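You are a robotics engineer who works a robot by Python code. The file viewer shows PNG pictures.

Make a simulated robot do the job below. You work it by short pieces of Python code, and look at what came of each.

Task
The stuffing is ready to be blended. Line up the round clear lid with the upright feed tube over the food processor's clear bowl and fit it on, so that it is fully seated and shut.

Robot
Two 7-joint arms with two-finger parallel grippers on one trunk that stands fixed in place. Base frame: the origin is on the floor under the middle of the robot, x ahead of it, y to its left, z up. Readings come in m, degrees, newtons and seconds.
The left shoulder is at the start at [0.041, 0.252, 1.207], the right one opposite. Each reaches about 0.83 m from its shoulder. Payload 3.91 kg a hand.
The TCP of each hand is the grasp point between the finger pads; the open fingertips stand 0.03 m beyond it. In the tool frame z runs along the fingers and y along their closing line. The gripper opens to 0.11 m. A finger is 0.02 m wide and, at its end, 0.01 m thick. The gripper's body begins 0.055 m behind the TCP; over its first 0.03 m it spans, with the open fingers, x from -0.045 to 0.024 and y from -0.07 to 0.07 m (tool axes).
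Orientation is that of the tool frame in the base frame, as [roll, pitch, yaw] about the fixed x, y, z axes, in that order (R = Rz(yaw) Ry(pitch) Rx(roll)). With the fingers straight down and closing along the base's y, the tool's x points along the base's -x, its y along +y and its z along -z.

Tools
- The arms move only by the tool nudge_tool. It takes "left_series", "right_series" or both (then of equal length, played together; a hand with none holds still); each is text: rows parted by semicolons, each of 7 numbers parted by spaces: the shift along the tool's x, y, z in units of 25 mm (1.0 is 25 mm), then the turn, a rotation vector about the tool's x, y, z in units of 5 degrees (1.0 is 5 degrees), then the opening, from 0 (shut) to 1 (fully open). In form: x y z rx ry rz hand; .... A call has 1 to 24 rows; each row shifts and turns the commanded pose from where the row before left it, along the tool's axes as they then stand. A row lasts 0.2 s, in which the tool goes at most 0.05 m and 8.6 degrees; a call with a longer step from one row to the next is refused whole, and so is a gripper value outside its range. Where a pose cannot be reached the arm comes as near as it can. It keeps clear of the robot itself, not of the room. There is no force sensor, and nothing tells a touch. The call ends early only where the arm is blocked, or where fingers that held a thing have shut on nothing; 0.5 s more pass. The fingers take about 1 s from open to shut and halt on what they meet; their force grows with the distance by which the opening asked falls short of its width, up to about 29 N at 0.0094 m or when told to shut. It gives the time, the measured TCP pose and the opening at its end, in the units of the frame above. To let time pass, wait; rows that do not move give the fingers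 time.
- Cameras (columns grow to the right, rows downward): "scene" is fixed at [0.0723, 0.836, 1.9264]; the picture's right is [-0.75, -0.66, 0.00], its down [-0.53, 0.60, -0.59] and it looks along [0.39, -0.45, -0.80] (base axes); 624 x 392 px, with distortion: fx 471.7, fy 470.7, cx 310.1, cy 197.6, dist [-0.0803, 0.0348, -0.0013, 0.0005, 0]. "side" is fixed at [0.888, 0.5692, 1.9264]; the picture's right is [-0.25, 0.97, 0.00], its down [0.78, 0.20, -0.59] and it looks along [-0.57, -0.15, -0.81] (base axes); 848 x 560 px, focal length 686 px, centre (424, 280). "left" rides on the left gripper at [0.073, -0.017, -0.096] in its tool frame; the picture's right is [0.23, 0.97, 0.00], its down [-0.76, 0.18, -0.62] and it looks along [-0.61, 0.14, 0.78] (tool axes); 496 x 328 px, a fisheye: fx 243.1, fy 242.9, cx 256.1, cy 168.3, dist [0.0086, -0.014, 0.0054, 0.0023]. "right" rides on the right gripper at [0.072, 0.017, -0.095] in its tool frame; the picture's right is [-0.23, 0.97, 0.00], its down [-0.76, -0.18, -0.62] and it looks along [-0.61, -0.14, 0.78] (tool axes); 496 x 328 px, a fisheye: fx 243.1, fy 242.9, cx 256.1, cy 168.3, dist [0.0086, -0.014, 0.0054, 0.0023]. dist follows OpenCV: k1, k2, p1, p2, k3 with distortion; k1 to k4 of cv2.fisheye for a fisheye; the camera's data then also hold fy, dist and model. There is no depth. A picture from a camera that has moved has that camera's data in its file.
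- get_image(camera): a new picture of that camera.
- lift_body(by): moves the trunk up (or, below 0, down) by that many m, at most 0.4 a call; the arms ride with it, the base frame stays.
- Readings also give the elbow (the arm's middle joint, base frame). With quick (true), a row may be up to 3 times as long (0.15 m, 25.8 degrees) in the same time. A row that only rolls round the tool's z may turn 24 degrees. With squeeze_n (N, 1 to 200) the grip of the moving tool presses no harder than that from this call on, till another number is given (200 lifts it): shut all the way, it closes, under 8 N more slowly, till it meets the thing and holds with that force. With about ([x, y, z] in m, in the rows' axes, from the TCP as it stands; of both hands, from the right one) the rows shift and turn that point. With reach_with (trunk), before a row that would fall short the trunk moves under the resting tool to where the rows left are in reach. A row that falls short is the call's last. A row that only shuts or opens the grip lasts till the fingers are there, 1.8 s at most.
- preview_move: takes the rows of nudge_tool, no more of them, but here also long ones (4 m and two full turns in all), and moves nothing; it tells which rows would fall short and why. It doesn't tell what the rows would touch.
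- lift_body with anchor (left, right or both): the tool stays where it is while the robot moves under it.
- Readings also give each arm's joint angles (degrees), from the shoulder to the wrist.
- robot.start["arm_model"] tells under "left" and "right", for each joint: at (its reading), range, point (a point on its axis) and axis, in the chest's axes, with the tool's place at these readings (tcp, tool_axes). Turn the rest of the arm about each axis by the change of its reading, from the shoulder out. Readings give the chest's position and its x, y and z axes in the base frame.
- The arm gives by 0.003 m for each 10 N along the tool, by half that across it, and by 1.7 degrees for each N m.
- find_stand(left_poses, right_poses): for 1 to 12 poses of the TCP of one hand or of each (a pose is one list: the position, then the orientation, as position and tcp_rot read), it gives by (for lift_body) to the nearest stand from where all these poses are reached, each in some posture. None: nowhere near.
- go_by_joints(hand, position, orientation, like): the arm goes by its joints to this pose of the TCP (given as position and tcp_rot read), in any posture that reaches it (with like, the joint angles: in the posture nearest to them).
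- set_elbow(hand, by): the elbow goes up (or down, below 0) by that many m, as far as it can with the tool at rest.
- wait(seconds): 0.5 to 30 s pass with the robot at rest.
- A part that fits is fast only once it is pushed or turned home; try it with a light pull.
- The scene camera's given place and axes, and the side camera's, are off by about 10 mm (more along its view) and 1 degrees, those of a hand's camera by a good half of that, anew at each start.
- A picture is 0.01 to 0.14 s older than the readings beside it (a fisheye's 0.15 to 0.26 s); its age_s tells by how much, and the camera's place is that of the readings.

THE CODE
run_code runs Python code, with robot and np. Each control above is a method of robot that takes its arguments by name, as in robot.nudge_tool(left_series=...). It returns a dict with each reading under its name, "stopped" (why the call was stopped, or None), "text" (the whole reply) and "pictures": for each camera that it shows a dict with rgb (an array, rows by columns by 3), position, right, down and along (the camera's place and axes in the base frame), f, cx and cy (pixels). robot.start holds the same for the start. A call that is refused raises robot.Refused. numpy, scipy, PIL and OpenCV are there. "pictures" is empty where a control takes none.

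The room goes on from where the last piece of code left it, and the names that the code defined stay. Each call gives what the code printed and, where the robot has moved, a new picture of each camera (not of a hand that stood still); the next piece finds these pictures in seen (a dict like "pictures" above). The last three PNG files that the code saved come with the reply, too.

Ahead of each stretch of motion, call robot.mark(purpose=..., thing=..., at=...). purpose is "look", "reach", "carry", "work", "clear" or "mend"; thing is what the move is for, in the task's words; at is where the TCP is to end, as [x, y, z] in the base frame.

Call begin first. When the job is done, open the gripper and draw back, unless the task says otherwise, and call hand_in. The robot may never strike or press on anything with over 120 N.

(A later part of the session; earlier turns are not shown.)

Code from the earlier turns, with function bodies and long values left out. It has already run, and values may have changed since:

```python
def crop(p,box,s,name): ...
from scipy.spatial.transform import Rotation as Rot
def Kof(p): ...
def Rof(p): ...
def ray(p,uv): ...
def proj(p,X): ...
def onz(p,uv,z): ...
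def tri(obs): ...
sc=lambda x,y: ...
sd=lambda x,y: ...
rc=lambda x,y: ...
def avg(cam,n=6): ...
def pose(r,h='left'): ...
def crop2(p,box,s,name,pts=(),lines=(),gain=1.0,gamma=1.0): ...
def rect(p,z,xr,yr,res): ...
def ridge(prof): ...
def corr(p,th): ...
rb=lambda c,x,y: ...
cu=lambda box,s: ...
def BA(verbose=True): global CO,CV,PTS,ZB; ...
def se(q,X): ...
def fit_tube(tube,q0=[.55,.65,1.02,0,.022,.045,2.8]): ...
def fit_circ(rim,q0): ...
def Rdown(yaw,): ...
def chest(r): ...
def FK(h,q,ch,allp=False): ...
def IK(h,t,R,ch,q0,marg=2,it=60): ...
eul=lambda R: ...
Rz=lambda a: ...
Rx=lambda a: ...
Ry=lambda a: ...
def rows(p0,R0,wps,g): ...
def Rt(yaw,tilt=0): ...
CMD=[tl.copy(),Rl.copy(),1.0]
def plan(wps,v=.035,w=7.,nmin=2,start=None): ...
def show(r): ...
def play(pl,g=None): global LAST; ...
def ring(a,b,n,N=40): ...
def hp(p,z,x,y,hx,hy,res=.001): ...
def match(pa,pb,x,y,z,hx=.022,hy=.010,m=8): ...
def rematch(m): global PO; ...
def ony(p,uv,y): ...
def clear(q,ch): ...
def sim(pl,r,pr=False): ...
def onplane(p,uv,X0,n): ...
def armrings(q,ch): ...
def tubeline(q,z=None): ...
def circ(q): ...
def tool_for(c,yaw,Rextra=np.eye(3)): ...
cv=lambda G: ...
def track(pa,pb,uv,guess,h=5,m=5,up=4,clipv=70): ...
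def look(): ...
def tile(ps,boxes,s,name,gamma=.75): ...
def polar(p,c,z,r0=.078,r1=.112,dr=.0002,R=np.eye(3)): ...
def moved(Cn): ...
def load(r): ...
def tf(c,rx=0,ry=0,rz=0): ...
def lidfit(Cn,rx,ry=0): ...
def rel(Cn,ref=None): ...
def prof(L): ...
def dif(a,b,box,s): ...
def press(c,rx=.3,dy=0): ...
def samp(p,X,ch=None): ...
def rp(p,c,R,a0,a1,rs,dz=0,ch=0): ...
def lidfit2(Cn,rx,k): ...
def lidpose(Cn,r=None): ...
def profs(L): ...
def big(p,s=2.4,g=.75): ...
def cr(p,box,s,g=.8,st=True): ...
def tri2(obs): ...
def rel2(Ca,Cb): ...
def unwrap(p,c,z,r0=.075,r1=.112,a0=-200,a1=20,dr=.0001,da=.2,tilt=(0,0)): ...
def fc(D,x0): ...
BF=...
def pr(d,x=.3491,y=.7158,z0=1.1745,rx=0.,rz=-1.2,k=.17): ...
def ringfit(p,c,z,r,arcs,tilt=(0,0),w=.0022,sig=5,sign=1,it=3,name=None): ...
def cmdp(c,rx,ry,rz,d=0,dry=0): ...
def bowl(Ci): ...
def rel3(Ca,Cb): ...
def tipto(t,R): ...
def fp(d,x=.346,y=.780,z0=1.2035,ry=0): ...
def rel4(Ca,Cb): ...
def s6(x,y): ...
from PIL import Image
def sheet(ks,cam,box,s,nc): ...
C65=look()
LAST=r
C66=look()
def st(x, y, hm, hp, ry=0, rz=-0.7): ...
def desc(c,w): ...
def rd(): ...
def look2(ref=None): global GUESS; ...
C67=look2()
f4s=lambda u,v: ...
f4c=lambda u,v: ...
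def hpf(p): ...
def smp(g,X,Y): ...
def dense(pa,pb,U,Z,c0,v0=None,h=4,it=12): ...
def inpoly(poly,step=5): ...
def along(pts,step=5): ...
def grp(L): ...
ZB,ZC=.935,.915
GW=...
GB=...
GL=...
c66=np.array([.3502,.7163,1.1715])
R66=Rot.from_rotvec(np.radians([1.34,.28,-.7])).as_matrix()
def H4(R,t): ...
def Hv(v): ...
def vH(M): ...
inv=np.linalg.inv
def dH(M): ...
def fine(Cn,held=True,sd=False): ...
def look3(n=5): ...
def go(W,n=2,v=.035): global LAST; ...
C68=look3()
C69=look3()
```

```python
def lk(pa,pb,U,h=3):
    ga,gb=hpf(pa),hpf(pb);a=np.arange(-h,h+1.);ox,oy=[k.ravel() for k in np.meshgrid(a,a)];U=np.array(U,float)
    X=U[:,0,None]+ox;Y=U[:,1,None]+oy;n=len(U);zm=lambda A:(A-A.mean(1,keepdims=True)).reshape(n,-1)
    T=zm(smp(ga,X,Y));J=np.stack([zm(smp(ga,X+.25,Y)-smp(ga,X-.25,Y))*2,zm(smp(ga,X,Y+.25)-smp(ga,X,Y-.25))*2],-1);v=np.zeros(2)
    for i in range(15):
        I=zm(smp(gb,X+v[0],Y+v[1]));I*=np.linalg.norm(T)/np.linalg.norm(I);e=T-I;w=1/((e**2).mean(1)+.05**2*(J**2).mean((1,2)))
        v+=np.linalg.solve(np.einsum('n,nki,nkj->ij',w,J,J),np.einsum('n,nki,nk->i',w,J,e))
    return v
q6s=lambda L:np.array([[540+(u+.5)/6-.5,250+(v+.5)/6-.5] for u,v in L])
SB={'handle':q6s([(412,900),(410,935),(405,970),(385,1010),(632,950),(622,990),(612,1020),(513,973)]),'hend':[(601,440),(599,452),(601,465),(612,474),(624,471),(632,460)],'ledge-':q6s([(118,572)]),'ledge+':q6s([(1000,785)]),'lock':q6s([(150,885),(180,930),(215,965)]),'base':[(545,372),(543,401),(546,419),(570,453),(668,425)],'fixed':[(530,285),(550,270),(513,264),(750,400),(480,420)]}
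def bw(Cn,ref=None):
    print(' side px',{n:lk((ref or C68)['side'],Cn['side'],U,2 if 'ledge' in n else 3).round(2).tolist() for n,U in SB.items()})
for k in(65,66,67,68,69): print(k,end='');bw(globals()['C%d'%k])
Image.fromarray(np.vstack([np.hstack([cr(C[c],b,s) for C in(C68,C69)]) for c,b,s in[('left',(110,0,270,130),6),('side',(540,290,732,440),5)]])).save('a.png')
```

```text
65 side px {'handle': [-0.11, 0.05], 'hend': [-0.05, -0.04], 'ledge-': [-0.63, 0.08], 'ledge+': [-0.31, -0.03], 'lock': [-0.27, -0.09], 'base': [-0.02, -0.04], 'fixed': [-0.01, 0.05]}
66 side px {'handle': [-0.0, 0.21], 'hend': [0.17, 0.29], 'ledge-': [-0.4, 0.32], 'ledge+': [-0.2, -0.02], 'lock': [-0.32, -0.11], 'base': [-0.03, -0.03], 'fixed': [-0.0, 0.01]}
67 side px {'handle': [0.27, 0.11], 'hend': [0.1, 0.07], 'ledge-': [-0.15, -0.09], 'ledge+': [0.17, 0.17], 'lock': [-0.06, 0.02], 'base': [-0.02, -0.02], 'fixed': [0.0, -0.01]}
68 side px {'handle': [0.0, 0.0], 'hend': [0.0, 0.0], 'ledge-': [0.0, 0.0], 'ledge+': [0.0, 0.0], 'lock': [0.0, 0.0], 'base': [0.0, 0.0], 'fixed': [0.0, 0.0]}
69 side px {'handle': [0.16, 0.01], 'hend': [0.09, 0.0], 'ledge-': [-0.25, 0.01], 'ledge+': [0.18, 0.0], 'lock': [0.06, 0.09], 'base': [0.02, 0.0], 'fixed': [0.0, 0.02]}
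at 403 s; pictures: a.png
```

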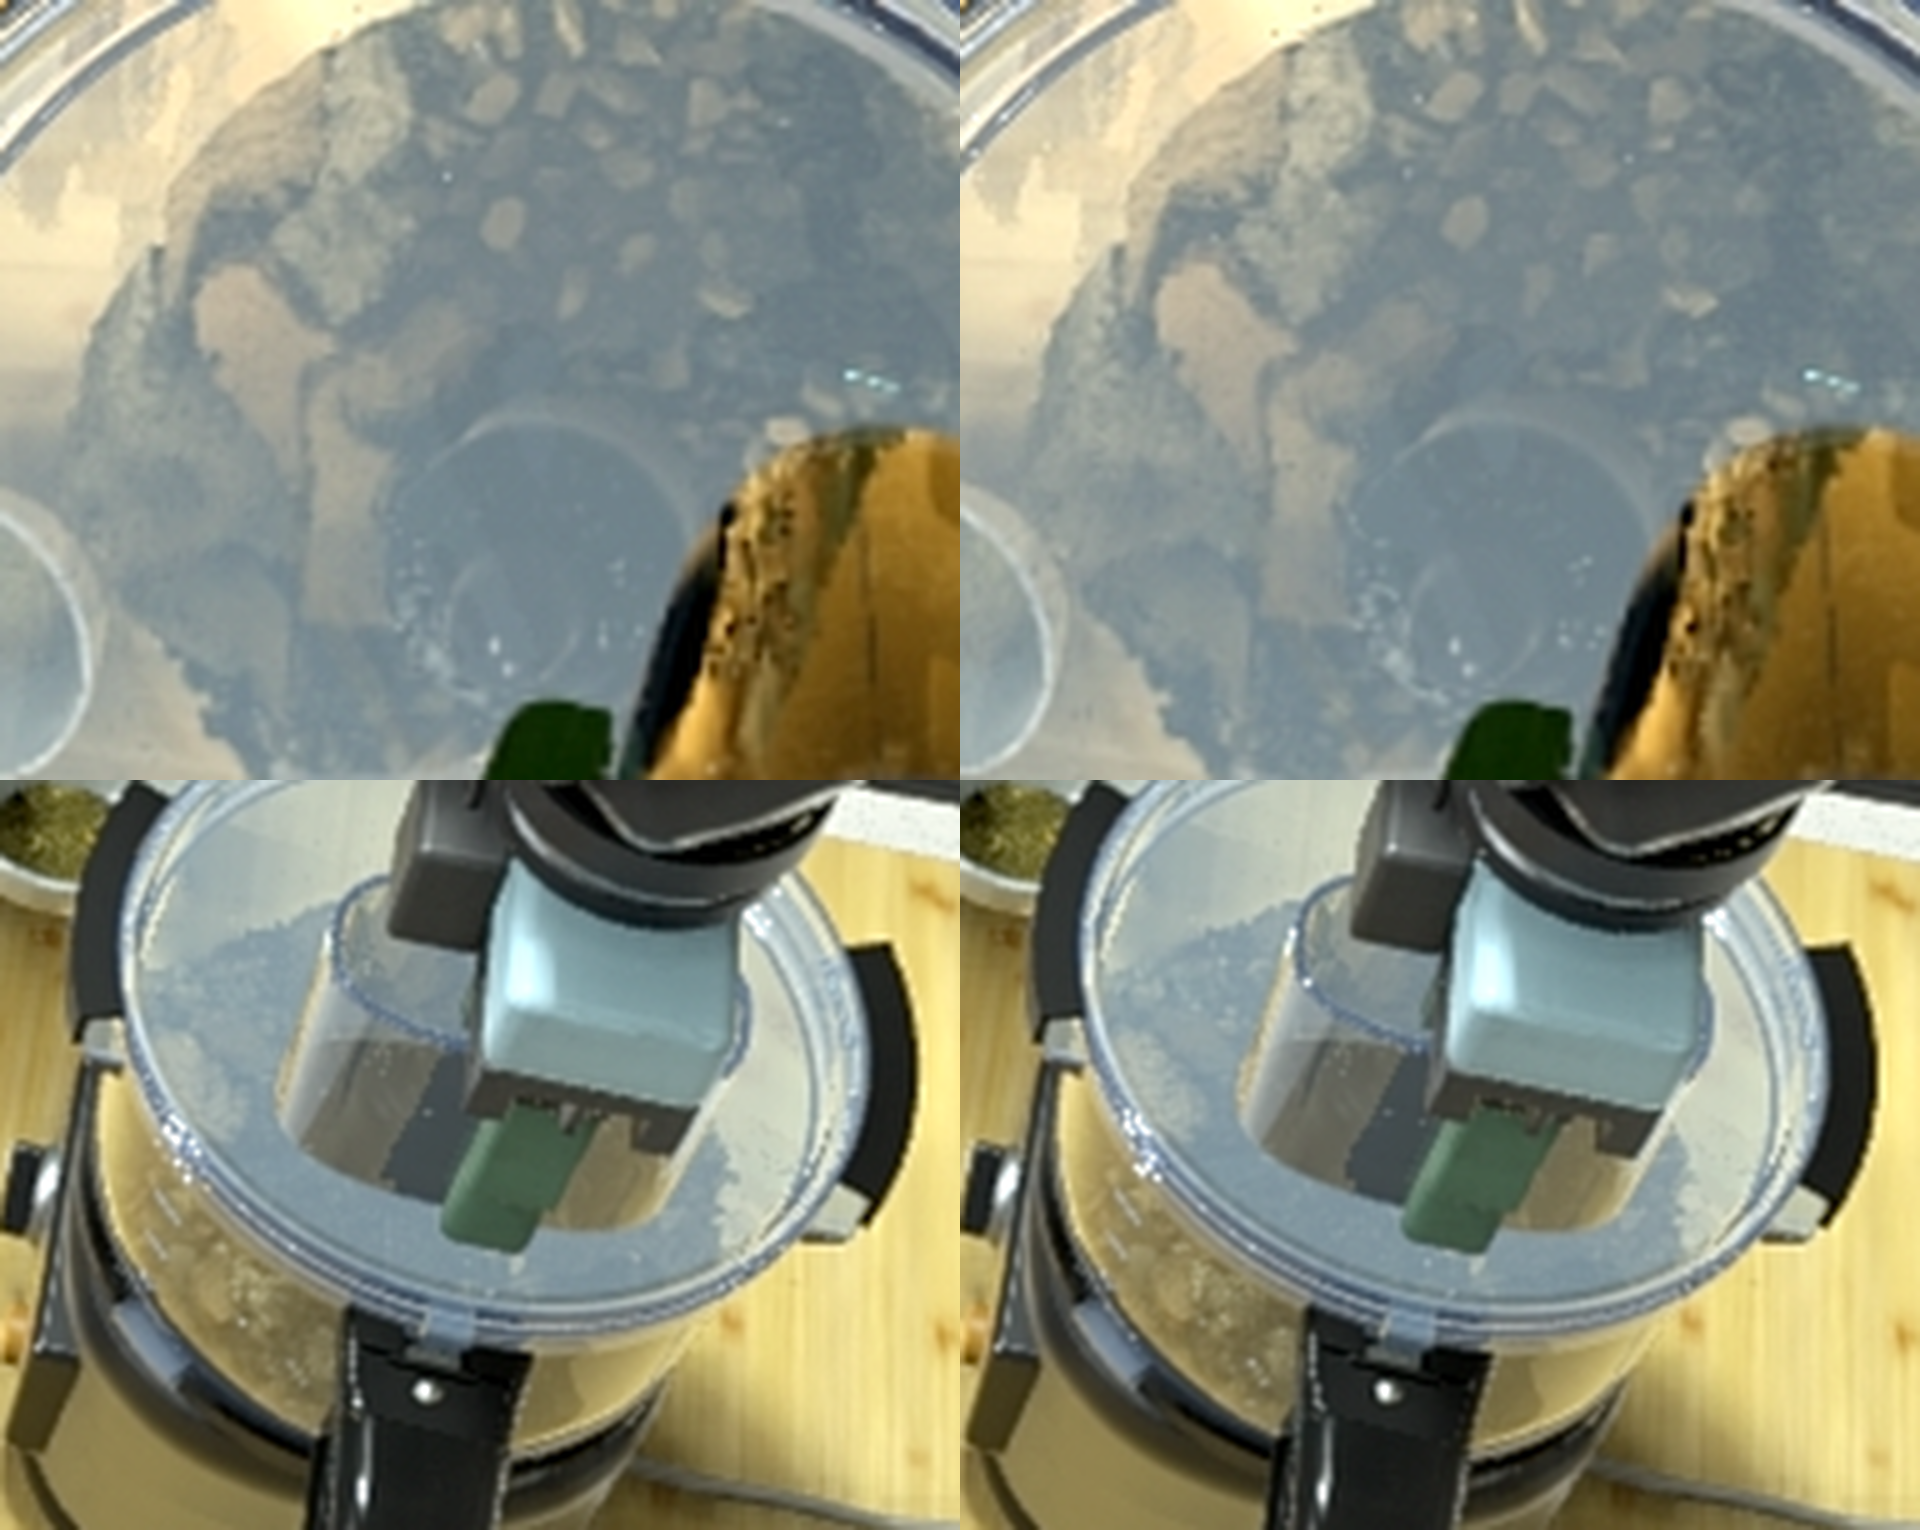

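```python
W=[st(.8,2.0,.3,.5),st(.9,2.4,-.8,-3.5)]
robot.mark(purpose='work',thing='round clear lid: ease its second clip over the bowl',at=W[-1][0].tolist())
go(W);C70=look3();bw(C70)
```

```text
405.2 None 0.0516 [0.0214, -0.0005, 1.2135] 
cmd  x 0.90 y 2.40 hm -0.80 hp -3.50 ry 0.00 rz -0.70
hand x 0.81 y 1.13 hm 2.49 hp 1.18 ry 0.27 rz -0.30
 lid in room x -0.21 y 1.34 hm 0.74 hp -0.48 ry 0.44 rz -0.43
 lid on bowl x -0.01 y -0.49 hm -1.50 hp 0.32 ry 0.34 rz -0.10
 bowl moved [-0.21  2.    0.72 -0.84  0.1  -0.33]  lid in hand [ 0.    0.05 -0.06 -0.01 -0.02 -0.08] res [0.006 0.183 0.06 ]
 bowl px {'ledge-': [0.7, -0.6], 'ledge+': [1.1, 0.6], 'screw': [0.9, 0.2], 'hcornR': [1.2, 0.2], 'hcornL': [1.0, 0.0]}
 side px {'handle': [0.77, 0.23], 'hend': [0.44, 0.16], 'ledge-': [-0.23, -0.42], 'ledge+': [0.75, 0.57], 'lock': [0.1, 0.06], 'base': [0.04, 0.04], 'fixed': [-0.01, 0.02]}
at 410 s; pictures: scene, side
```

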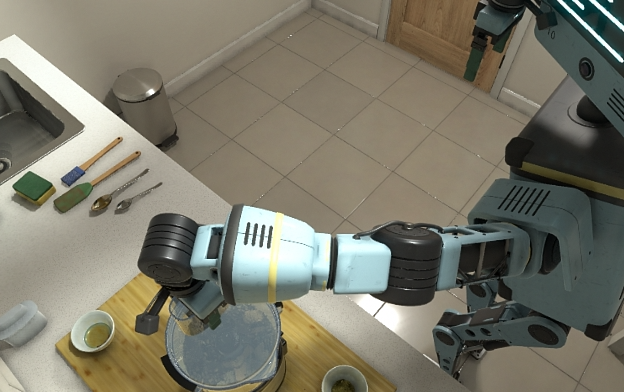

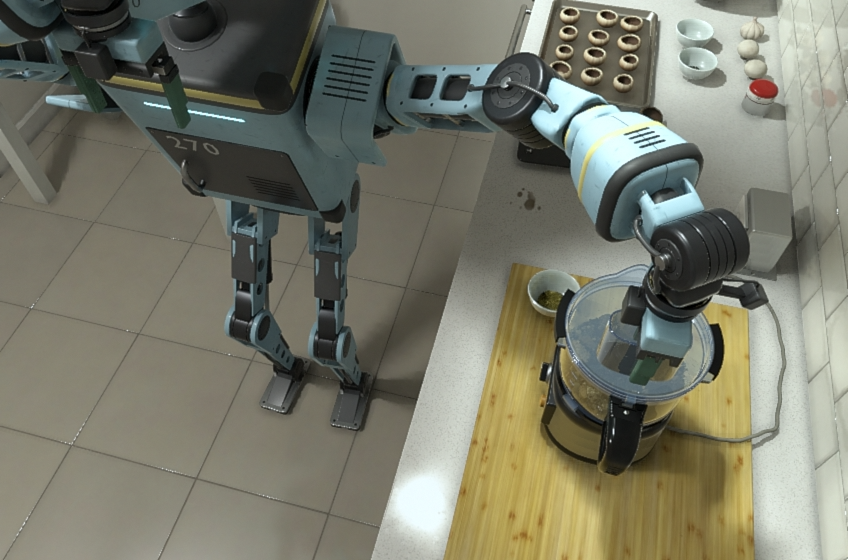

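```python
import io,contextlib
for k in range(7,71):
    C=globals()['C%d'%k];GUESS=np.array([.350,.716,1.173])
    with contextlib.redirect_stdout(io.StringIO()): v=lidpose(C)
    b={n:(track(C65[c],C[c],np.array(u)+[1.5,1],np.array(u)+[1.5,1],h=h,m=8,up=6,clipv=255)[0]-u-[1.5,1]).round(1).tolist() for n,(c,u,h) in BF.items() if n in('ledge-','ledge+','screw')}
    print(k,desc(v[:3],v[3:]),'|',*b.values())
```

```text
7 x 0.67 y -0.15 hm -3.09 hp -0.17 ry 0.20 rz 0.01 | [-0.2, 0.5] [0.2, 0.0] [0.3, 0.5]
8 x 0.63 y 0.18 hm -4.15 hp -0.05 ry 0.26 rz 0.24 | [0.2, 0.7] [0.3, 0.0] [0.8, 0.7]
9 x 0.56 y 0.65 hm -3.58 hp 0.01 ry 0.24 rz 0.59 | [0.5, 1.0] [1.0, 0.0] [1.5, 0.8]
10 x -0.16 y 0.65 hm 0.81 hp 5.29 ry 0.16 rz 0.05 | [0.5, 1.0] [1.0, -0.2] [1.5, 0.8]
11 x -1.24 y -3.83 hm 6.74 hp 0.29 ry 0.70 rz 0.75 | [0.0, 0.8] [0.0, -0.3] [0.7, 0.5]
12 x 0.85 y 0.97 hm 1.68 hp -3.26 ry 0.24 rz 0.35 | [0.2, 0.7] [0.5, 0.0] [0.8, 0.7]
13 x 0.27 y -1.40 hm -0.34 hp -3.01 ry 0.01 rz -0.03 | [-1.7, 0.5] [-1.2, -0.8] [-1.3, 0.0]
14 x 0.57 y 0.33 hm 2.72 hp -3.29 ry 0.02 rz 0.10 | [-0.3, 0.5] [0.0, 0.0] [0.2, 0.5]
15 x 0.03 y 0.10 hm 1.96 hp -3.40 ry -0.36 rz -0.09 | [-0.5, 0.3] [-0.3, 0.0] [-0.2, 0.2]
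16 x -0.38 y -1.67 hm -0.33 hp -2.21 ry 0.15 rz -0.46 | [-1.8, 0.0] [-1.7, -0.8] [-1.7, -0.2]
17 x -0.25 y -0.48 hm 0.90 hp -6.09 ry 0.65 rz -0.52 | [-0.8, 0.0] [-0.7, -0.5] [-0.5, -0.2]
18 x -0.34 y -0.24 hm 1.36 hp -6.10 ry -0.13 rz -0.46 | [-0.7, -0.2] [-0.7, -0.5] [-0.5, -0.3]
19 x -1.55 y -0.28 hm -0.08 hp -4.88 ry -0.04 rz -0.65 | [-0.7, -0.7] [-0.7, -1.0] [-0.5, -0.8]
20 x -1.93 y -1.23 hm -0.10 hp -4.13 ry -0.00 rz -1.01 | [-1.3, -1.2] [-1.5, -1.3] [-1.7, -1.3]
21 x -0.90 y -0.51 hm 1.32 hp -4.76 ry 0.15 rz -0.47 | [-0.8, -1.0] [-1.2, -0.8] [-1.2, -1.0]
22 x -1.64 y -1.00 hm 1.20 hp -3.55 ry -0.32 rz -1.07 | [-1.3, -1.0] [-1.7, -1.0] [-1.7, -1.2]
23 x -1.64 y -2.74 hm 2.48 hp -0.22 ry -0.55 rz -0.81 | [-2.5, -1.0] [-2.0, -2.5] [-2.7, -1.8]
24 x -1.40 y -0.39 hm -0.24 hp -6.33 ry 0.34 rz -0.46 | [-0.8, -0.8] [-1.0, -1.0] [-0.8, -1.0]
25 x -1.35 y -0.69 hm 0.78 hp -5.82 ry -0.20 rz -0.47 | [-0.8, -1.0] [-1.2, -0.8] [-1.3, -1.0]
26 x -1.71 y -0.79 hm 1.73 hp -0.65 ry -0.36 rz -0.54 | [-0.8, -1.0] [-1.0, -1.2] [-1.0, -1.2]
27 x -1.28 y -1.02 hm 1.28 hp -4.71 ry -0.21 rz -0.80 | [-1.2, -1.0] [-1.3, -0.8] [-1.5, -1.2]
28 x -1.47 y -1.52 hm 0.98 hp -4.49 ry 0.08 rz -0.89 | [-1.5, -1.2] [-1.7, -1.2] [-1.8, -1.3]
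29 x -1.96 y -2.14 hm 1.06 hp -1.34 ry -0.42 rz -0.72 | [-1.8, -1.2] [-1.7, -2.8] [-1.8, -1.8]
30 x -1.48 y -1.36 hm 1.46 hp -0.15 ry 0.08 rz -0.78 | [-1.3, -0.8] [-1.0, -1.8] [-1.5, -1.2]
31 x -1.72 y -1.33 hm 0.84 hp -2.34 ry 0.32 rz -0.94 | [-1.3, -1.2] [-1.2, -1.8] [-1.5, -1.3]
32 x -1.28 y -0.85 hm 1.30 hp -4.28 ry 0.10 rz -1.06 | [-0.8, -1.0] [-1.0, -1.0] [-1.3, -1.2]
33 x -1.17 y -0.95 hm 1.63 hp -4.21 ry 0.09 rz -1.04 | [-0.8, -1.2] [-1.0, -1.0] [-1.2, -1.0]
34 x -1.82 y -0.70 hm -0.14 hp -4.51 ry 0.08 rz -1.27 | [-1.0, -1.2] [-1.2, -1.2] [-1.3, -1.2]
35 x -1.06 y -0.75 hm 1.17 hp -4.96 ry 0.05 rz -0.95 | [-0.8, -1.2] [-1.0, -1.0] [-1.0, -1.0]
36 x -1.10 y -0.81 hm 1.13 hp -4.47 ry 0.08 rz -0.98 | [-0.8, -1.0] [-1.0, -1.0] [-1.0, -1.0]
37 x -1.22 y -3.86 hm 0.47 hp -2.62 ry 0.14 rz -1.02 | [-3.2, -1.3] [-3.2, -2.2] [-3.7, -1.8]
38 x -1.09 y -1.14 hm 1.09 hp -4.60 ry -0.05 rz -1.02 | [-1.2, -1.0] [-1.7, -1.0] [-1.7, -1.0]
39 x -0.99 y -1.16 hm 1.24 hp -4.48 ry 0.12 rz -1.01 | [-1.2, -1.0] [-1.7, -1.0] [-1.5, -1.2]
40 x -1.06 y -0.82 hm 2.63 hp 0.98 ry 0.44 rz -0.69 | [-1.2, -1.0] [-1.7, -1.0] [-1.5, -1.2]
41 x -1.75 y -1.62 hm 1.09 hp 0.26 ry 0.17 rz -1.20 | [-1.3, -1.0] [-1.7, -1.0] [-1.5, -1.2]
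42 x -1.53 y -1.78 hm 1.53 hp -0.16 ry 0.17 rz -1.22 | [-1.2, -1.0] [-1.7, -1.0] [-1.5, -1.2]
43 x -1.39 y -1.85 hm 1.80 hp -0.09 ry -0.03 rz -1.26 | [-1.3, -1.2] [-1.7, -0.8] [-1.7, -1.2]
44 x -1.87 y -1.73 hm 0.85 hp 0.59 ry -1.48 rz -1.39 | [-1.3, -1.3] [-1.7, -0.8] [-1.7, -1.2]
45 x -1.37 y -1.70 hm 1.29 hp 0.83 ry -1.68 rz -1.01 | [-1.3, -0.7] [-1.5, -0.8] [-1.2, -0.8]
46 x -0.02 y -1.45 hm 2.45 hp 0.65 ry -2.01 rz -0.89 | [-1.2, -0.3] [-1.5, -1.0] [-1.0, -0.5]
47 x -0.05 y -1.80 hm -1.87 hp -0.14 ry -0.28 rz -0.91 | [-1.3, -0.3] [-1.3, -0.8] [-0.8, -0.5]
48 x -0.24 y -1.75 hm -2.27 hp 0.09 ry -0.02 rz -0.75 | [-1.3, -0.3] [-1.3, -0.8] [-0.8, -0.3]
49 x -0.30 y -1.70 hm -2.57 hp 1.13 ry -0.09 rz -0.57 | [-1.2, -0.2] [-1.2, -0.8] [-0.8, -0.3]
50 x -0.24 y -0.84 hm -1.69 hp 0.11 ry 0.12 rz -0.66 | [-0.7, -0.7] [-0.5, -0.5] [-0.5, -0.3]
51 x 0.05 y 0.24 hm -1.05 hp -0.38 ry 0.07 rz -0.46 | [0.2, -0.3] [0.5, -0.2] [1.0, 0.0]
52 x -0.18 y -0.27 hm -5.24 hp -0.19 ry 0.16 rz -0.44 | [0.0, 0.0] [0.3, -0.3] [0.3, -0.2]
53 x -0.26 y -0.08 hm -5.26 hp 0.49 ry -0.11 rz -0.18 | [0.0, 0.2] [0.3, -0.5] [0.5, 0.0]
54 x -0.32 y 0.02 hm -5.14 hp 0.08 ry -0.26 rz -0.01 | [0.2, 0.3] [0.5, -0.7] [0.7, 0.0]
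55 x -0.08 y -0.05 hm -3.48 hp 0.03 ry -0.00 rz -0.03 | [0.2, 0.3] [0.5, -0.7] [0.8, 0.2]
56 x -0.35 y 0.01 hm -3.59 hp 0.36 ry 0.55 rz 0.00 | [0.2, 0.3] [0.3, -0.7] [0.8, 0.0]
57 x -0.47 y 0.25 hm -5.01 hp 0.25 ry 0.37 rz -0.16 | [0.2, 0.3] [0.3, -0.5] [0.8, 0.2]
58 x -0.37 y 0.28 hm -6.21 hp 0.28 ry 0.65 rz -0.24 | [0.2, 0.3] [0.2, -0.3] [0.7, 0.0]
59 x -0.29 y 0.29 hm -6.56 hp 0.32 ry 0.70 rz -0.43 | [0.0, 0.2] [0.2, -0.2] [0.7, 0.2]
60 x 0.12 y -0.12 hm -4.50 hp 0.32 ry 0.68 rz -0.20 | [0.0, 0.2] [-0.3, 0.0] [0.3, 0.0]
61 x -0.00 y -0.03 hm -5.11 hp 0.56 ry -0.99 rz -0.43 | [0.2, 0.2] [-0.2, 0.0] [0.5, 0.2]
62 x -0.03 y 0.08 hm -5.69 hp -0.04 ry -0.63 rz -0.72 | [0.2, 0.0] [-0.3, 0.2] [0.2, 0.2]
63 x 0.03 y -0.12 hm -3.10 hp -0.11 ry -0.26 rz -0.52 | [0.2, 0.0] [-0.3, 0.2] [0.0, 0.0]
64 x -0.29 y 0.01 hm -4.23 hp 0.52 ry -0.22 rz -0.57 | [0.0, 0.0] [-6.3, 0.0] [0.0, 0.0]
65 x 0.15 y -0.14 hm -3.33 hp -0.14 ry 0.19 rz -0.48 | [0.0, 0.0] [0.0, 0.0] [0.0, 0.0]
66 x -0.03 y -0.02 hm -4.75 hp -0.09 ry 0.17 rz -0.67 | [0.0, 0.2] [0.0, 0.0] [0.2, 0.2]
67 x 0.18 y 0.33 hm -1.00 hp 0.08 ry 0.08 rz -0.08 | [0.3, -0.2] [0.2, 0.2] [0.3, 0.0]
68 x 0.20 y 0.02 hm 0.25 hp 2.46 ry -0.10 rz -0.24 | [0.2, -0.2] [0.2, 0.0] [0.2, -0.2]
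69 x 0.13 y 0.09 hm 0.31 hp 1.55 ry 0.01 rz -0.22 | [0.2, -0.2] [0.2, 0.0] [0.3, 0.0]
70 x 0.14 y 1.13 hm 1.85 hp -0.12 ry 0.33 rz -0.25 | [0.7, -0.7] [1.0, 0.5] [0.8, 0.2]
at 410 s; pictures: none, as the robot has not moved
```

```python
def prep(pa,U,Z,c0,h):
    ga=hpf(pa);a=np.arange(-h,h+1.);ox,oy=[k.ravel() for k in np.meshgrid(a,a)]
    P=np.stack([U[:,0,None]+ox,U[:,1,None]+oy],-1);n,m=P.shape[:2]
    X=onz(pa,P.reshape(-1,2),np.repeat(Z,m));P=proj(pa,X).reshape(n,m,2);zm=lambda A:A-A.mean(1,keepdims=True)
    T=zm(smp(ga,P[...,0],P[...,1]))
    gx=zm(smp(ga,P[...,0]+.25,P[...,1])-smp(ga,P[...,0]-.25,P[...,1]))*2;gy=zm(smp(ga,P[...,0],P[...,1]+.25)-smp(ga,P[...,0],P[...,1]-.25))*2
    wp=lambda v:proj(pa,(X-c0)@Rot.from_rotvec(v[3:]).as_matrix().T+c0+v[:3]).reshape(n,m,2)
    D=np.stack([(wp(e*1e-5)-P)/1e-5 for e in np.eye(6)],-1)
    J=(gx[...,None]*D[:,:,0,None,:]+gy[...,None]*D[:,:,1,None,:]).reshape(n,-1,6);Tn=T.reshape(n,-1)
    J=J-Tn[...,None]*(np.einsum('nk,nkj->nj',Tn,J)/(Tn**2).sum(1)[:,None])[:,None]
    return wp,Tn,J,(gx**2+gy**2).mean((1,2))
def multi(PR,Cn,v0=None,it=15,prior=None):
    v=np.zeros(6) if v0 is None else v0.copy();G={c:hpf(Cn[c]) for c in PR};pw=np.zeros(6) if prior is None else 1/np.array(prior)**2*40
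    for i in range(it):
        H=np.diag(pw);b=-pw*v
        for c,(wp,Tn,J,g2) in PR.items():
            Q=wp(v);I=smp(G[c],Q[...,0],Q[...,1]);I=(I-I.mean(1,keepdims=True)).reshape(len(Tn),-1);I*=(np.linalg.norm(Tn,axis=1)/(np.linalg.norm(I,axis=1)+1e-9))[:,None]
            e=Tn-I;w=1/((e**2).mean(1)+.08**2*g2+1e-6)
            if i>5:w*=(e**2).mean(1)/(Tn**2).mean(1)<.25
            H=H+np.einsum('n,nki,nkj->ij',w,J,J);b=b+np.einsum('n,nki,nk->i',w,J,e)
        v+=np.linalg.solve(H,b)
    return v,np.sqrt(np.diag(inv(H))*40)
def al(p,step=3):
    s=np.r_[0,np.cumsum(np.linalg.norm(np.diff(p,axis=0),axis=1))];q=np.arange(0,s[-1]+.01,step);return np.c_[np.interp(q,s,p[:,0]),np.interp(q,s,p[:,1])]
q7c=lambda L:np.array([[145+(u+.5)/7-.5,255+(v+.5)/7-.5] for u,v in L])
PL={'side':prep(C66['side'],*grp([(al(q6s([(185,258),(160,247),(128,300)])),1.17),(al(q6s([(90,410),(84,470),(88,535)])),1.165),(al(q6s([(1025,448),(1062,445),(1088,520),(1099,600),(1090,690),(1040,778)])),1.17),(al(q6s([(1010,740),(1030,755)])),1.172),
 (al(q6s([(445,372),(405,405),(393,455),(410,500),(470,540),(520,563)])),1.243),(al(q6s([(885,505),(886,550),(868,595)])),1.243),(al(q6s([(260,228),(330,185),(440,152),(510,115),(580,95)])),1.172)]),c66,2),
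 'scene':prep(C66['scene'],*grp([(al(q7c([(150,695),(113,710),(130,775),(185,850),(260,912),(310,935)])),1.17),(al(q7c([(192,320),(186,360),(215,415),(270,442),(320,435)])),1.243),(al(q7c([(945,335),(968,338),(972,365)])),1.168),(al(q7c([(290,548),(335,558),(385,540)])),1.172),(al(q7c([(185,425),(158,500),(147,580),(152,660)])),1.172)]),c66,2)}
PB={'side':prep(C66['side'],*grp([(al(q6s([(412,905),(410,935),(405,970),(385,1010)])),1.155),(al(q6s([(636,945),(622,990),(612,1020)])),1.155),(q6s([(513,973)]),1.158),(al(np.array([(601,440),(599,452),(601,465),(612,474),(624,471),(632,460.)])),1.11),(q6s([(985,790),(1010,790),(110,575)]),1.158),(al(q6s([(150,885),(180,930),(215,965)])),1.07),(q6s([(200,750),(185,790),(250,790),(280,830),(320,860),(330,910),(360,940),(240,850),(290,890)]),1.11),(al(q6s([(125,640),(135,720),(160,800)])),1.09),(al(q6s([(860,860),(835,920),(805,965)])),1.10)]),c66,2),
 'scene':prep(C66['scene'],*grp([(q7c([(u,v) for u in range(300,880,35) for v in range(400,860,35) if np.hypot(u-580,v-600)<290 and (u>570 or v>600) and np.hypot(u-590,v-610)>110]),1.12)]),c66,3)}
ff=lambda v:np.r_[v[:3]*1e3,np.degrees(v[3:])].round(2)
np.set_printoptions(suppress=True,linewidth=200)
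RES={}
for k in range(7,71):
    C=globals()['C%d'%k];GUESS=np.array([.350,.716,1.173])
    with contextlib.redirect_stdout(io.StringIO()): v=lidpose(C)
    v0=vH(H4(Rot.from_rotvec(v[3:]).as_matrix(),v[:3])@inv(H4(R66,c66)))
    l,sl=multi(PL,C,v0);b,sb=multi(PB,C,np.r_[l[:2]*(k!=11),0,0,0,l[5]],prior=[1,1,.0003,.005,.005,1]);RES[k]=(l,b)
    print(k,'room',dH(Hv(l)),'| rel',dH(inv(Hv(b))@Hv(l)),'| bowl',ff(b))
print(ff(sl),ff(sb))
```

```text
-0.27 hp -4.47 ry 0.59 rz -0.67 | rel x -0.81 y 1.11 hm -1.07 hp -5.78 ry 0.93 rz -0.38 | bowl [-0.47 -1.38  1.06  0.14 -0.35 -0.29]
22 room x -1.63 y -0.80 hm 1.35 hp -3.52 ry -0.04 rz -0.97 | rel x -0.32 y 0.90 hm 1.65 hp -3.72 ry 0.07 rz -0.61 | bowl [-1.31 -1.73 -0.06  0.14 -0.11 -0.35]
23 room x -1.50 y -2.57 hm 2.85 hp -0.20 ry -0.13 rz -0.72 | rel x -0.15 y 0.39 hm 3.66 hp -3.30 ry 0.05 rz -0.43 | bowl [-1.35 -3.17  1.13  1.07 -0.18 -0.29]
24 room x -1.34 y -0.12 hm -0.62 hp -6.22 ry 0.77 rz -0.49 | rel x -0.89 y 1.09 hm -1.41 hp -7.19 ry 1.04 rz -0.30 | bowl [-0.46 -1.23  0.88  0.05 -0.27 -0.19]
25 room x -1.75 y -0.30 hm -0.55 hp -5.67 ry -0.26 rz -0.67 | rel x -1.04 y 1.17 hm -1.06 hp -6.77 ry 0.03 rz -0.40 | bowl [-0.73 -1.52  0.8   0.16 -0.29 -0.27]
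26 room x -2.20 y -0.52 hm 0.43 hp -0.46 ry -0.19 rz -0.78 | rel x -1.58 y 1.06 hm -0.15 hp -2.23 ry 0.08 rz -0.58 | bowl [-0.61 -1.65  1.18  0.33 -0.27 -0.2 ]
27 room x -1.84 y -0.59 hm -0.68 hp -4.67 ry 0.01 rz -1.08 | rel x -1.30 y 1.06 hm -1.50 hp -5.99 ry 0.23 rz -0.71 | bowl [-0.56 -1.69  1.07  0.14 -0.22 -0.37]
28 room x -2.05 y -1.15 hm -0.86 hp -4.52 ry 0.43 rz -1.18 | rel x -1.16 y 0.72 hm -1.59 hp -5.36 ry 0.62 rz -0.86 | bowl [-0.9  -1.88  0.79  0.03 -0.19 -0.32]
29 room x -2.35 y -1.83 hm -0.61 hp -1.14 ry -0.32 rz -1.02 | rel x -0.71 y 0.36 hm -0.43 hp -3.77 ry -0.07 rz -0.87 | bowl [-1.64 -2.36  1.22  0.77 -0.26 -0.15]
30 room x -2.09 y -1.06 hm -0.40 hp -0.04 ry 0.20 rz -1.13 | rel x -1.07 y 0.78 hm -0.60 hp -2.35 ry 0.23 rz -0.97 | bowl [-1.03 -1.97  1.24  0.58 -0.03 -0.16]
31 room x -2.33 y -0.98 hm -0.79 hp -2.30 ry 0.41 rz -1.26 | rel x -0.71 y 0.93 hm -0.20 hp -3.69 ry 0.60 rz -1.08 | bowl [-1.62 -2.04  0.39  0.55 -0.19 -0.18]
32 room x -1.86 y -0.47 hm -0.80 hp -4.13 ry 0.50 rz -1.38 | rel x -0.57 y 0.94 hm -1.02 hp -4.51 ry 0.60 rz -1.17 | bowl [-1.3  -1.42  0.3   0.04 -0.1  -0.21]
33 room x -1.74 y -0.45 hm -0.97 hp -4.11 ry 0.50 rz -1.32 | rel x -0.52 y 0.97 hm -1.33 hp -4.59 ry 0.61 rz -1.15 | bowl [-1.22 -1.43  0.42  0.03 -0.11 -0.17]
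34 room x -1.89 y -0.38 hm -1.19 hp -4.36 ry 0.40 rz -1.33 | rel x -0.85 y 1.22 hm -1.35 hp -5.35 ry 0.52 rz -1.11 | bowl [-1.05 -1.67  0.57  0.22 -0.13 -0.22]
35 room x -1.53 y -0.26 hm -1.06 hp -4.83 ry 0.28 rz -1.20 | rel x -0.48 y 1.24 hm -1.29 hp -5.55 ry 0.41 rz -1.05 | bowl [-1.06 -1.53  0.47  0.13 -0.13 -0.15]
36 room x -1.62 y -0.30 hm -1.17 hp -4.39 ry 0.33 rz -1.26 | rel x -0.50 y 1.19 hm -1.33 hp -4.99 ry 0.46 rz -1.12 | bowl [-1.14 -1.53  0.38  0.12 -0.14 -0.13]
37 room x -1.55 y -3.45 hm -1.42 hp -2.54 ry 0.38 rz -1.22 | rel x 0.14 y 0.73 hm -0.35 hp -3.89 ry 0.33 rz -1.10 | bowl [-1.69 -4.34  0.12  0.67  0.04 -0.12]
38 room x -1.54 y -0.68 hm -1.14 hp -4.39 ry 0.30 rz -1.31 | rel x -0.29 y 1.03 hm -1.11 hp -4.42 ry 0.51 rz -1.05 | bowl [-1.26 -1.72  0.    0.01 -0.21 -0.26]
39 room x -1.55 y -0.71 hm -0.86 hp -4.35 ry 0.31 rz -1.31 | rel x -0.69 y 1.11 hm -0.98 hp -5.21 ry 0.63 rz -0.97 | bowl [-0.87 -1.87  0.49  0.2  -0.32 -0.35]
40 room x -1.49 y -0.56 hm 1.16 hp 1.29 ry 0.51 rz -0.99 | rel x -0.63 y 1.24 hm 0.95 hp 0.47 ry 0.70 rz -0.67 | bowl [-0.86 -1.83  0.51  0.16 -0.19 -0.32]
41 room x -2.38 y -1.31 hm -0.76 hp 0.36 ry 0.32 rz -1.56 | rel x -1.31 y 0.49 hm -0.85 hp -0.12 ry 0.44 rz -1.28 | bowl [-1.08 -1.82  0.29  0.1  -0.12 -0.28]
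42 room x -2.21 y -1.41 hm -0.73 hp -0.03 ry 0.48 rz -1.59 | rel x -1.07 y 0.40 hm -0.65 hp -0.37 ry 0.61 rz -1.30 | bowl [-1.13 -1.84  0.14  0.11 -0.13 -0.28]
43 room x -2.28 y -1.46 hm -0.80 hp -0.04 ry 0.09 rz -1.66 | rel x -1.27 y 0.38 hm -0.91 hp -0.63 ry 0.18 rz -1.34 | bowl [-1.01 -1.88  0.35  0.13 -0.09 -0.32]
44 room x -2.68 y -1.40 hm -1.38 hp 0.54 ry -1.59 rz -1.78 | rel x -1.83 y 0.52 hm -1.70 hp -0.37 ry -1.52 rz -1.43 | bowl [-0.86 -1.96  0.62  0.17 -0.08 -0.35]
45 room x -2.25 y -1.33 hm -1.24 hp 0.80 ry -1.98 rz -1.43 | rel x -1.87 y 0.53 hm -1.61 hp -0.18 ry -1.87 rz -1.39 | bowl [-0.38 -1.9   0.68  0.17 -0.11 -0.03]
46 room x -0.85 y -1.08 hm 0.18 hp 1.03 ry -2.07 rz -1.29 | rel x -0.46 y 0.72 hm -0.09 hp 0.55 ry -2.04 rz -1.40 | bowl [-0.39 -1.81  0.38  0.05 -0.03  0.11]
47 room x -0.42 y -1.63 hm -3.26 hp 0.11 ry -0.24 rz -1.14 | rel x -0.12 y 0.19 hm -3.33 hp -0.49 ry -0.24 rz -1.29 | bowl [-0.3  -1.85  0.33  0.14 -0.01  0.14]
48 room x -0.55 y -1.58 hm -3.37 hp 0.09 ry 0.00 rz -0.94 | rel x -0.28 y 0.10 hm -3.83 hp -0.27 ry -0.04 rz -1.12 | bowl [-0.26 -1.68  0.41 -0.03  0.04  0.18]
49 room x -0.60 y -1.62 hm -3.69 hp 1.19 ry -0.07 rz -0.75 | rel x -0.37 y 0.06 hm -4.21 hp 0.75 ry -0.12 rz -0.94 | bowl [-0.24 -1.67  0.47 -0.02  0.05  0.19]
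50 room x -0.62 y -0.62 hm -3.26 hp 0.38 ry 0.23 rz -0.92 | rel x -0.26 y 0.34 hm -3.59 hp -0.03 ry 0.23 rz -0.89 | bowl [-0.35 -0.97  0.37  0.02  0.   -0.04]
51 room x -0.43 y 0.48 hm -2.70 hp -0.14 ry 0.17 rz -0.77 | rel x -0.12 y 0.22 hm -3.52 hp 0.27 ry 0.49 rz -1.00 | bowl [-0.3   0.33  0.21 -0.34 -0.32  0.23]
52 room x -0.59 y -0.07 hm -6.76 hp -0.02 ry 0.12 rz -0.80 | rel x -0.31 y 0.03 hm -7.06 hp -0.23 ry 0.13 rz -0.91 | bowl [-0.29 -0.09  0.26 -0.02 -0.01  0.11]
53 room x -0.65 y 0.03 hm -6.69 hp 0.66 ry -0.08 rz -0.46 | rel x -0.39 y 0.06 hm -6.99 hp 0.36 ry 0.01 rz -0.71 | bowl [-0.26 -0.03  0.3   0.   -0.1   0.24]
54 room x -0.67 y 0.12 hm -6.44 hp 0.25 ry -0.08 rz -0.31 | rel x -0.47 y 0.13 hm -6.73 hp -0.15 ry -0.05 rz -0.62 | bowl [-0.2  -0.01  0.35  0.03 -0.04  0.32]
55 room x -0.64 y 0.13 hm -5.09 hp 0.15 ry -0.10 rz -0.41 | rel x -0.43 y 0.14 hm -5.37 hp -0.32 ry -0.05 rz -0.74 | bowl [-0.2  -0.02  0.37  0.05 -0.05  0.33]
56 room x -0.94 y 0.06 hm -5.41 hp -0.20 ry 0.30 rz -0.37 | rel x -0.80 y 0.01 hm -5.99 hp -0.55 ry 0.29 rz -0.74 | bowl [-0.13  0.07  0.47 -0.06  0.    0.36]
57 room x -0.76 y 0.14 hm -5.94 hp -0.52 ry 0.26 rz -0.37 | rel x -0.60 y -0.02 hm -6.55 hp -0.75 ry 0.29 rz -0.69 | bowl [-0.15  0.19  0.42 -0.1  -0.03  0.32]
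58 room x -0.65 y 0.17 hm -7.23 hp -0.74 ry 0.30 rz -0.57 | rel x -0.60 y 0.02 hm -7.83 hp -0.98 ry 0.28 rz -0.85 | bowl [-0.05  0.17  0.42 -0.1   0.01  0.28]
59 room x -0.54 y 0.14 hm -7.28 hp -0.70 ry 0.24 rz -0.72 | rel x -0.52 y 0.04 hm -7.51 hp -0.95 ry 0.25 rz -0.86 | bowl [-0.02  0.1   0.24  0.   -0.    0.13]
60 room x -0.03 y -0.23 hm -5.29 hp 0.48 ry 0.94 rz -0.41 | rel x 0.05 y -0.27 hm -5.66 hp 0.29 ry 0.95 rz -0.53 | bowl [-0.08  0.06  0.28 -0.05 -0.01  0.12]
61 room x -0.70 y 0.04 hm -7.16 hp -0.13 ry -0.64 rz -0.77 | rel x -0.58 y -0.06 hm -7.37 hp -0.10 ry -0.66 rz -0.88 | bowl [-0.12  0.12  0.09 -0.07  0.02  0.11]
62 room x -0.65 y 0.14 hm -7.36 hp -0.49 ry -0.42 rz -1.04 | rel x -0.59 y -0.24 hm -7.75 hp -0.00 ry -0.37 rz -0.90 | bowl [-0.06  0.44 -0.05 -0.24 -0.05 -0.13]
63 room x -0.32 y -0.10 hm -5.06 hp -0.20 ry 0.36 rz -0.85 | rel x -0.03 y -0.17 hm -4.92 hp -0.07 ry 0.41 rz -0.71 | bowl [-0.29  0.08 -0.13 -0.   -0.05 -0.14]
64 room x -0.39 y -0.09 hm -5.23 hp -0.25 ry 0.23 rz -0.72 | rel x -0.29 y -0.10 hm -5.36 hp -0.46 ry 0.22 rz -0.60 | bowl [-0.1  -0.    0.17  0.02  0.01 -0.12]
65 room x -0.33 y 0.02 hm -5.12 hp 0.07 ry 0.25 rz -0.76 | rel x -0.20 y 0.00 hm -5.28 hp -0.07 ry 0.31 rz -0.64 | bowl [-0.13  0.02  0.15 -0.01 -0.05 -0.13]
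66 room x 0.00 y 0.02 hm -4.83 hp 0.03 ry 0.28 rz -0.70 | rel x 0.00 y 0.02 hm -4.83 hp 0.03 ry 0.28 rz -0.70 | bowl [-0. -0. -0.  0. -0.  0.]
67 room x -0.57 y 0.63 hm -3.33 hp 0.19 ry 0.12 rz -0.45 | rel x -0.38 y 0.23 hm -3.78 hp 0.45 ry 0.14 rz -0.33 | bowl [-0.19  0.44  0.1  -0.19 -0.02 -0.12]
68 room x -0.30 y 0.23 hm -1.34 hp 2.69 ry 0.02 rz -0.52 | rel x -0.20 y -0.04 hm -1.85 hp 2.43 ry -0.01 rz -0.36 | bowl [-0.1   0.29  0.39 -0.07  0.03 -0.16]
69 room x -0.32 y 0.34 hm -1.02 hp 1.75 ry 0.10 rz -0.47 | rel x -0.21 y 0.03 hm -1.48 hp 1.46 ry 0.14 rz -0.32 | bowl [-0.11  0.32  0.38 -0.05 -0.04 -0.15]
70 room x -0.16 y 1.41 hm 0.84 hp -0.01 ry 0.61 rz -0.40 | rel x -0.07 y 0.29 hm 0.14 hp 0.48 ry 0.72 rz -0.22 | bowl [-0.09  1.19  0.11 -0.33 -0.1  -0.18]
[0.06 0.03 0.1  0.04 0.06 0.04] [0.07 0.1  0.11 0.09 0.08 0.03]
at 410 s; pictures: none, as the robot has not moved
```

```python
def meas(Cn):
    Wm,Bm,Lm=Cn['fine'];l,sl=multi(PL,Cn,vH(inv(Wm)@Lm));b,sb=multi(PB,Cn,vH(inv(Wm)@Bm)*[1,.7,.3,.5,.5,1],prior=[1,1,.001,.01,.005,1])
    print(' FIX room',dH(Hv(l)),'\n FIX rel ',dH(inv(Hv(b))@Hv(l)),'\n FIX bowl',ff(b));Cn['lb']=(l,b)
    Image.fromarray(np.hstack([cr(Cn['left'],(20,0,420,240),2.5),cr(Cn['side'],(540,270,740,420),4)])).save('a.png')
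def L():
    G={c:dict(avg(c,4),cam=c) for c in('left','side','scene')};Cn=cv(G);rd();fine(Cn);meas(Cn);return Cn
W=[st(.8,-.3,-1.,1.),st(.8,-.5,-6,7),st(.8,.3,-11,11)]
robot.mark(purpose='work',thing='round clear lid: tuck its near clip under the bowl ledge',at=W[-1][0].tolist())
go(W);C71=L()
```

```text
412.3 None 0.0516 [0.0226, 0.0005, 1.2124] 
cmd  x 0.80 y 0.30 hm -11.00 hp 11.00 ry 0.00 rz -0.70
hand x 2.07 y 0.56 hm -6.92 hp 10.29 ry 0.00 rz -0.40
 lid in room x -0.11 y -0.80 hm -6.06 hp 6.90 ry 0.06 rz -0.61
 lid on bowl x -0.54 y 0.59 hm -6.29 hp 4.82 ry -0.27 rz -0.31
 bowl moved [ 0.42 -1.5   1.15  0.51  0.33 -0.3 ]  lid in hand [ 0.08 -0.67 -0.07 -1.25 -0.04 -0.22] res [0.007 0.141 0.152]
 FIX room x -0.00 y -0.67 hm -5.62 hp 6.22 ry 0.16 rz -0.74 
 FIX rel  x -0.29 y -0.19 hm -5.43 hp 4.83 ry 0.12 rz -0.19 
 FIX bowl [ 0.29 -0.57  0.6   0.44  0.05 -0.54]
at 416 s; pictures: scene, left, side, a.png
```

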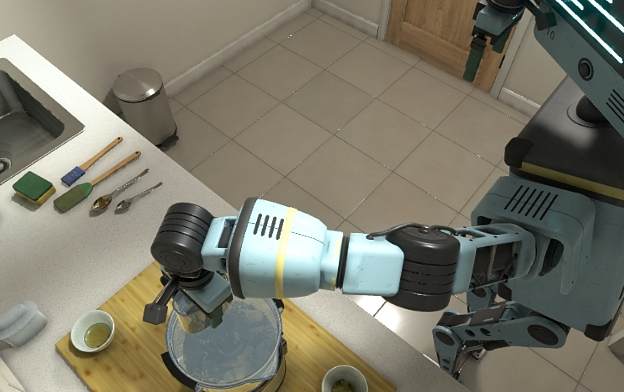

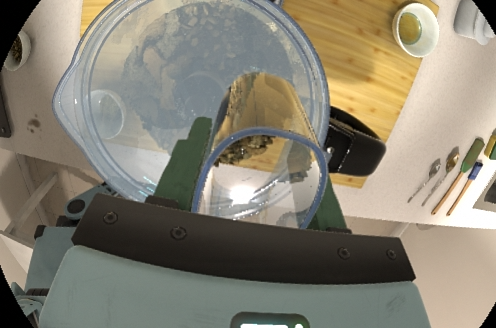

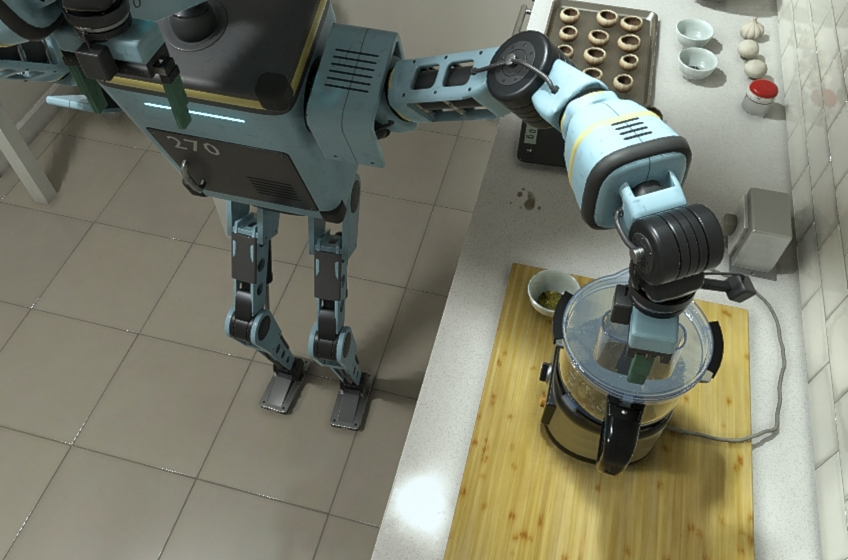

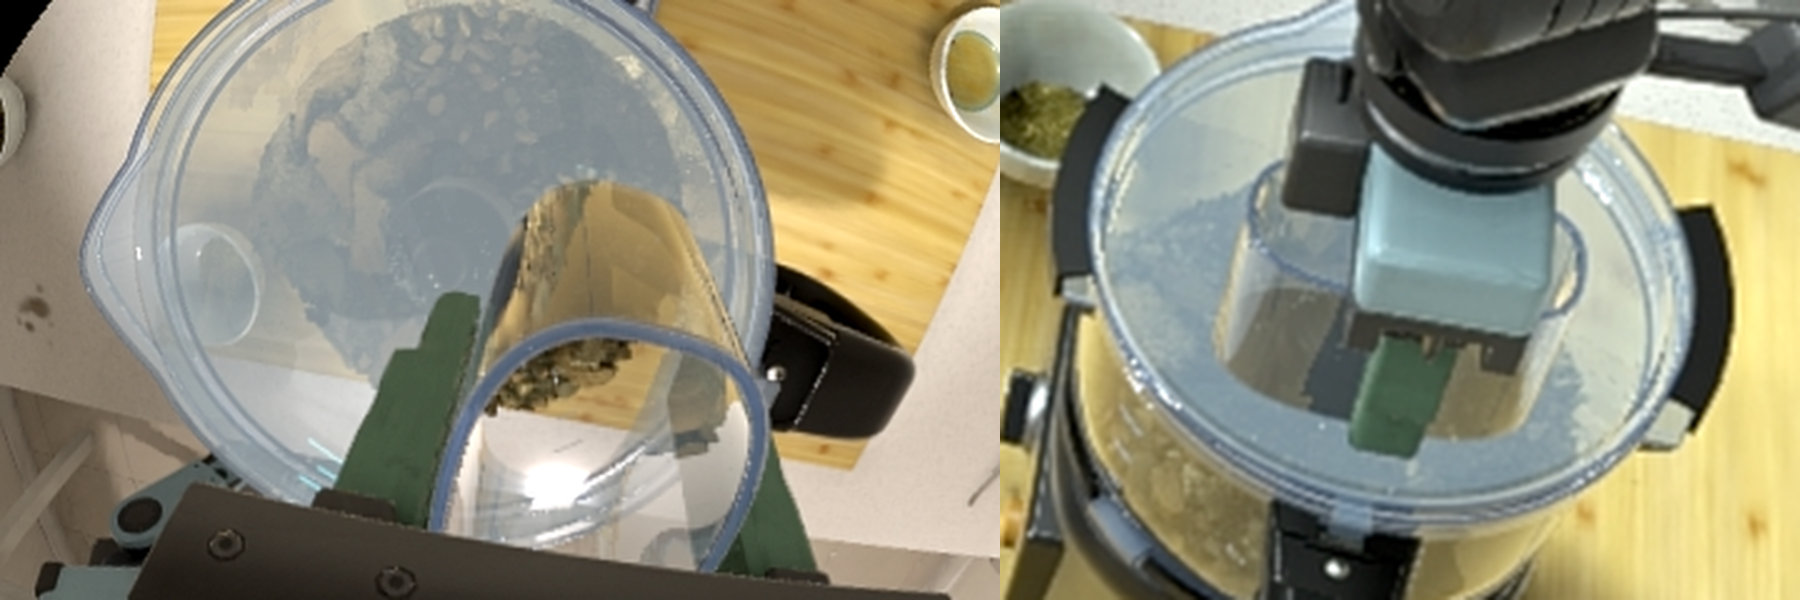

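```python
go([st(.6,4.0,-12.5,10.5)]);C72=L()
```

```text
416.7 None 0.0516 [0.023, -0.0014, 1.2134] 
cmd  x 0.60 y 4.00 hm -12.50 hp 10.50 ry 0.00 rz -0.70
hand x 0.27 y 1.03 hm -8.65 hp 9.65 ry 0.01 rz -0.30
 lid in room x -0.28 y -0.50 hm -5.49 hp 4.44 ry 0.09 rz -0.82
 lid on bowl x -0.36 y 0.58 hm -5.96 hp 3.57 ry -0.06 rz -0.44
 bowl moved [ 0.07 -1.11  0.67  0.11  0.15 -0.38]  lid in hand [ 0.11 -1.25  0.04 -2.41 -0.08 -0.59] res [0.008 0.153 0.179]
 FIX room x -0.16 y -0.16 hm -5.45 hp 4.01 ry 0.25 rz -0.79 
 FIX rel  x -0.20 y 0.01 hm -5.28 hp 3.36 ry 0.26 rz -0.26 
 FIX bowl [ 0.05 -0.22  0.24  0.22 -0.   -0.52]
at 422 s; pictures: scene, side, a.png
```

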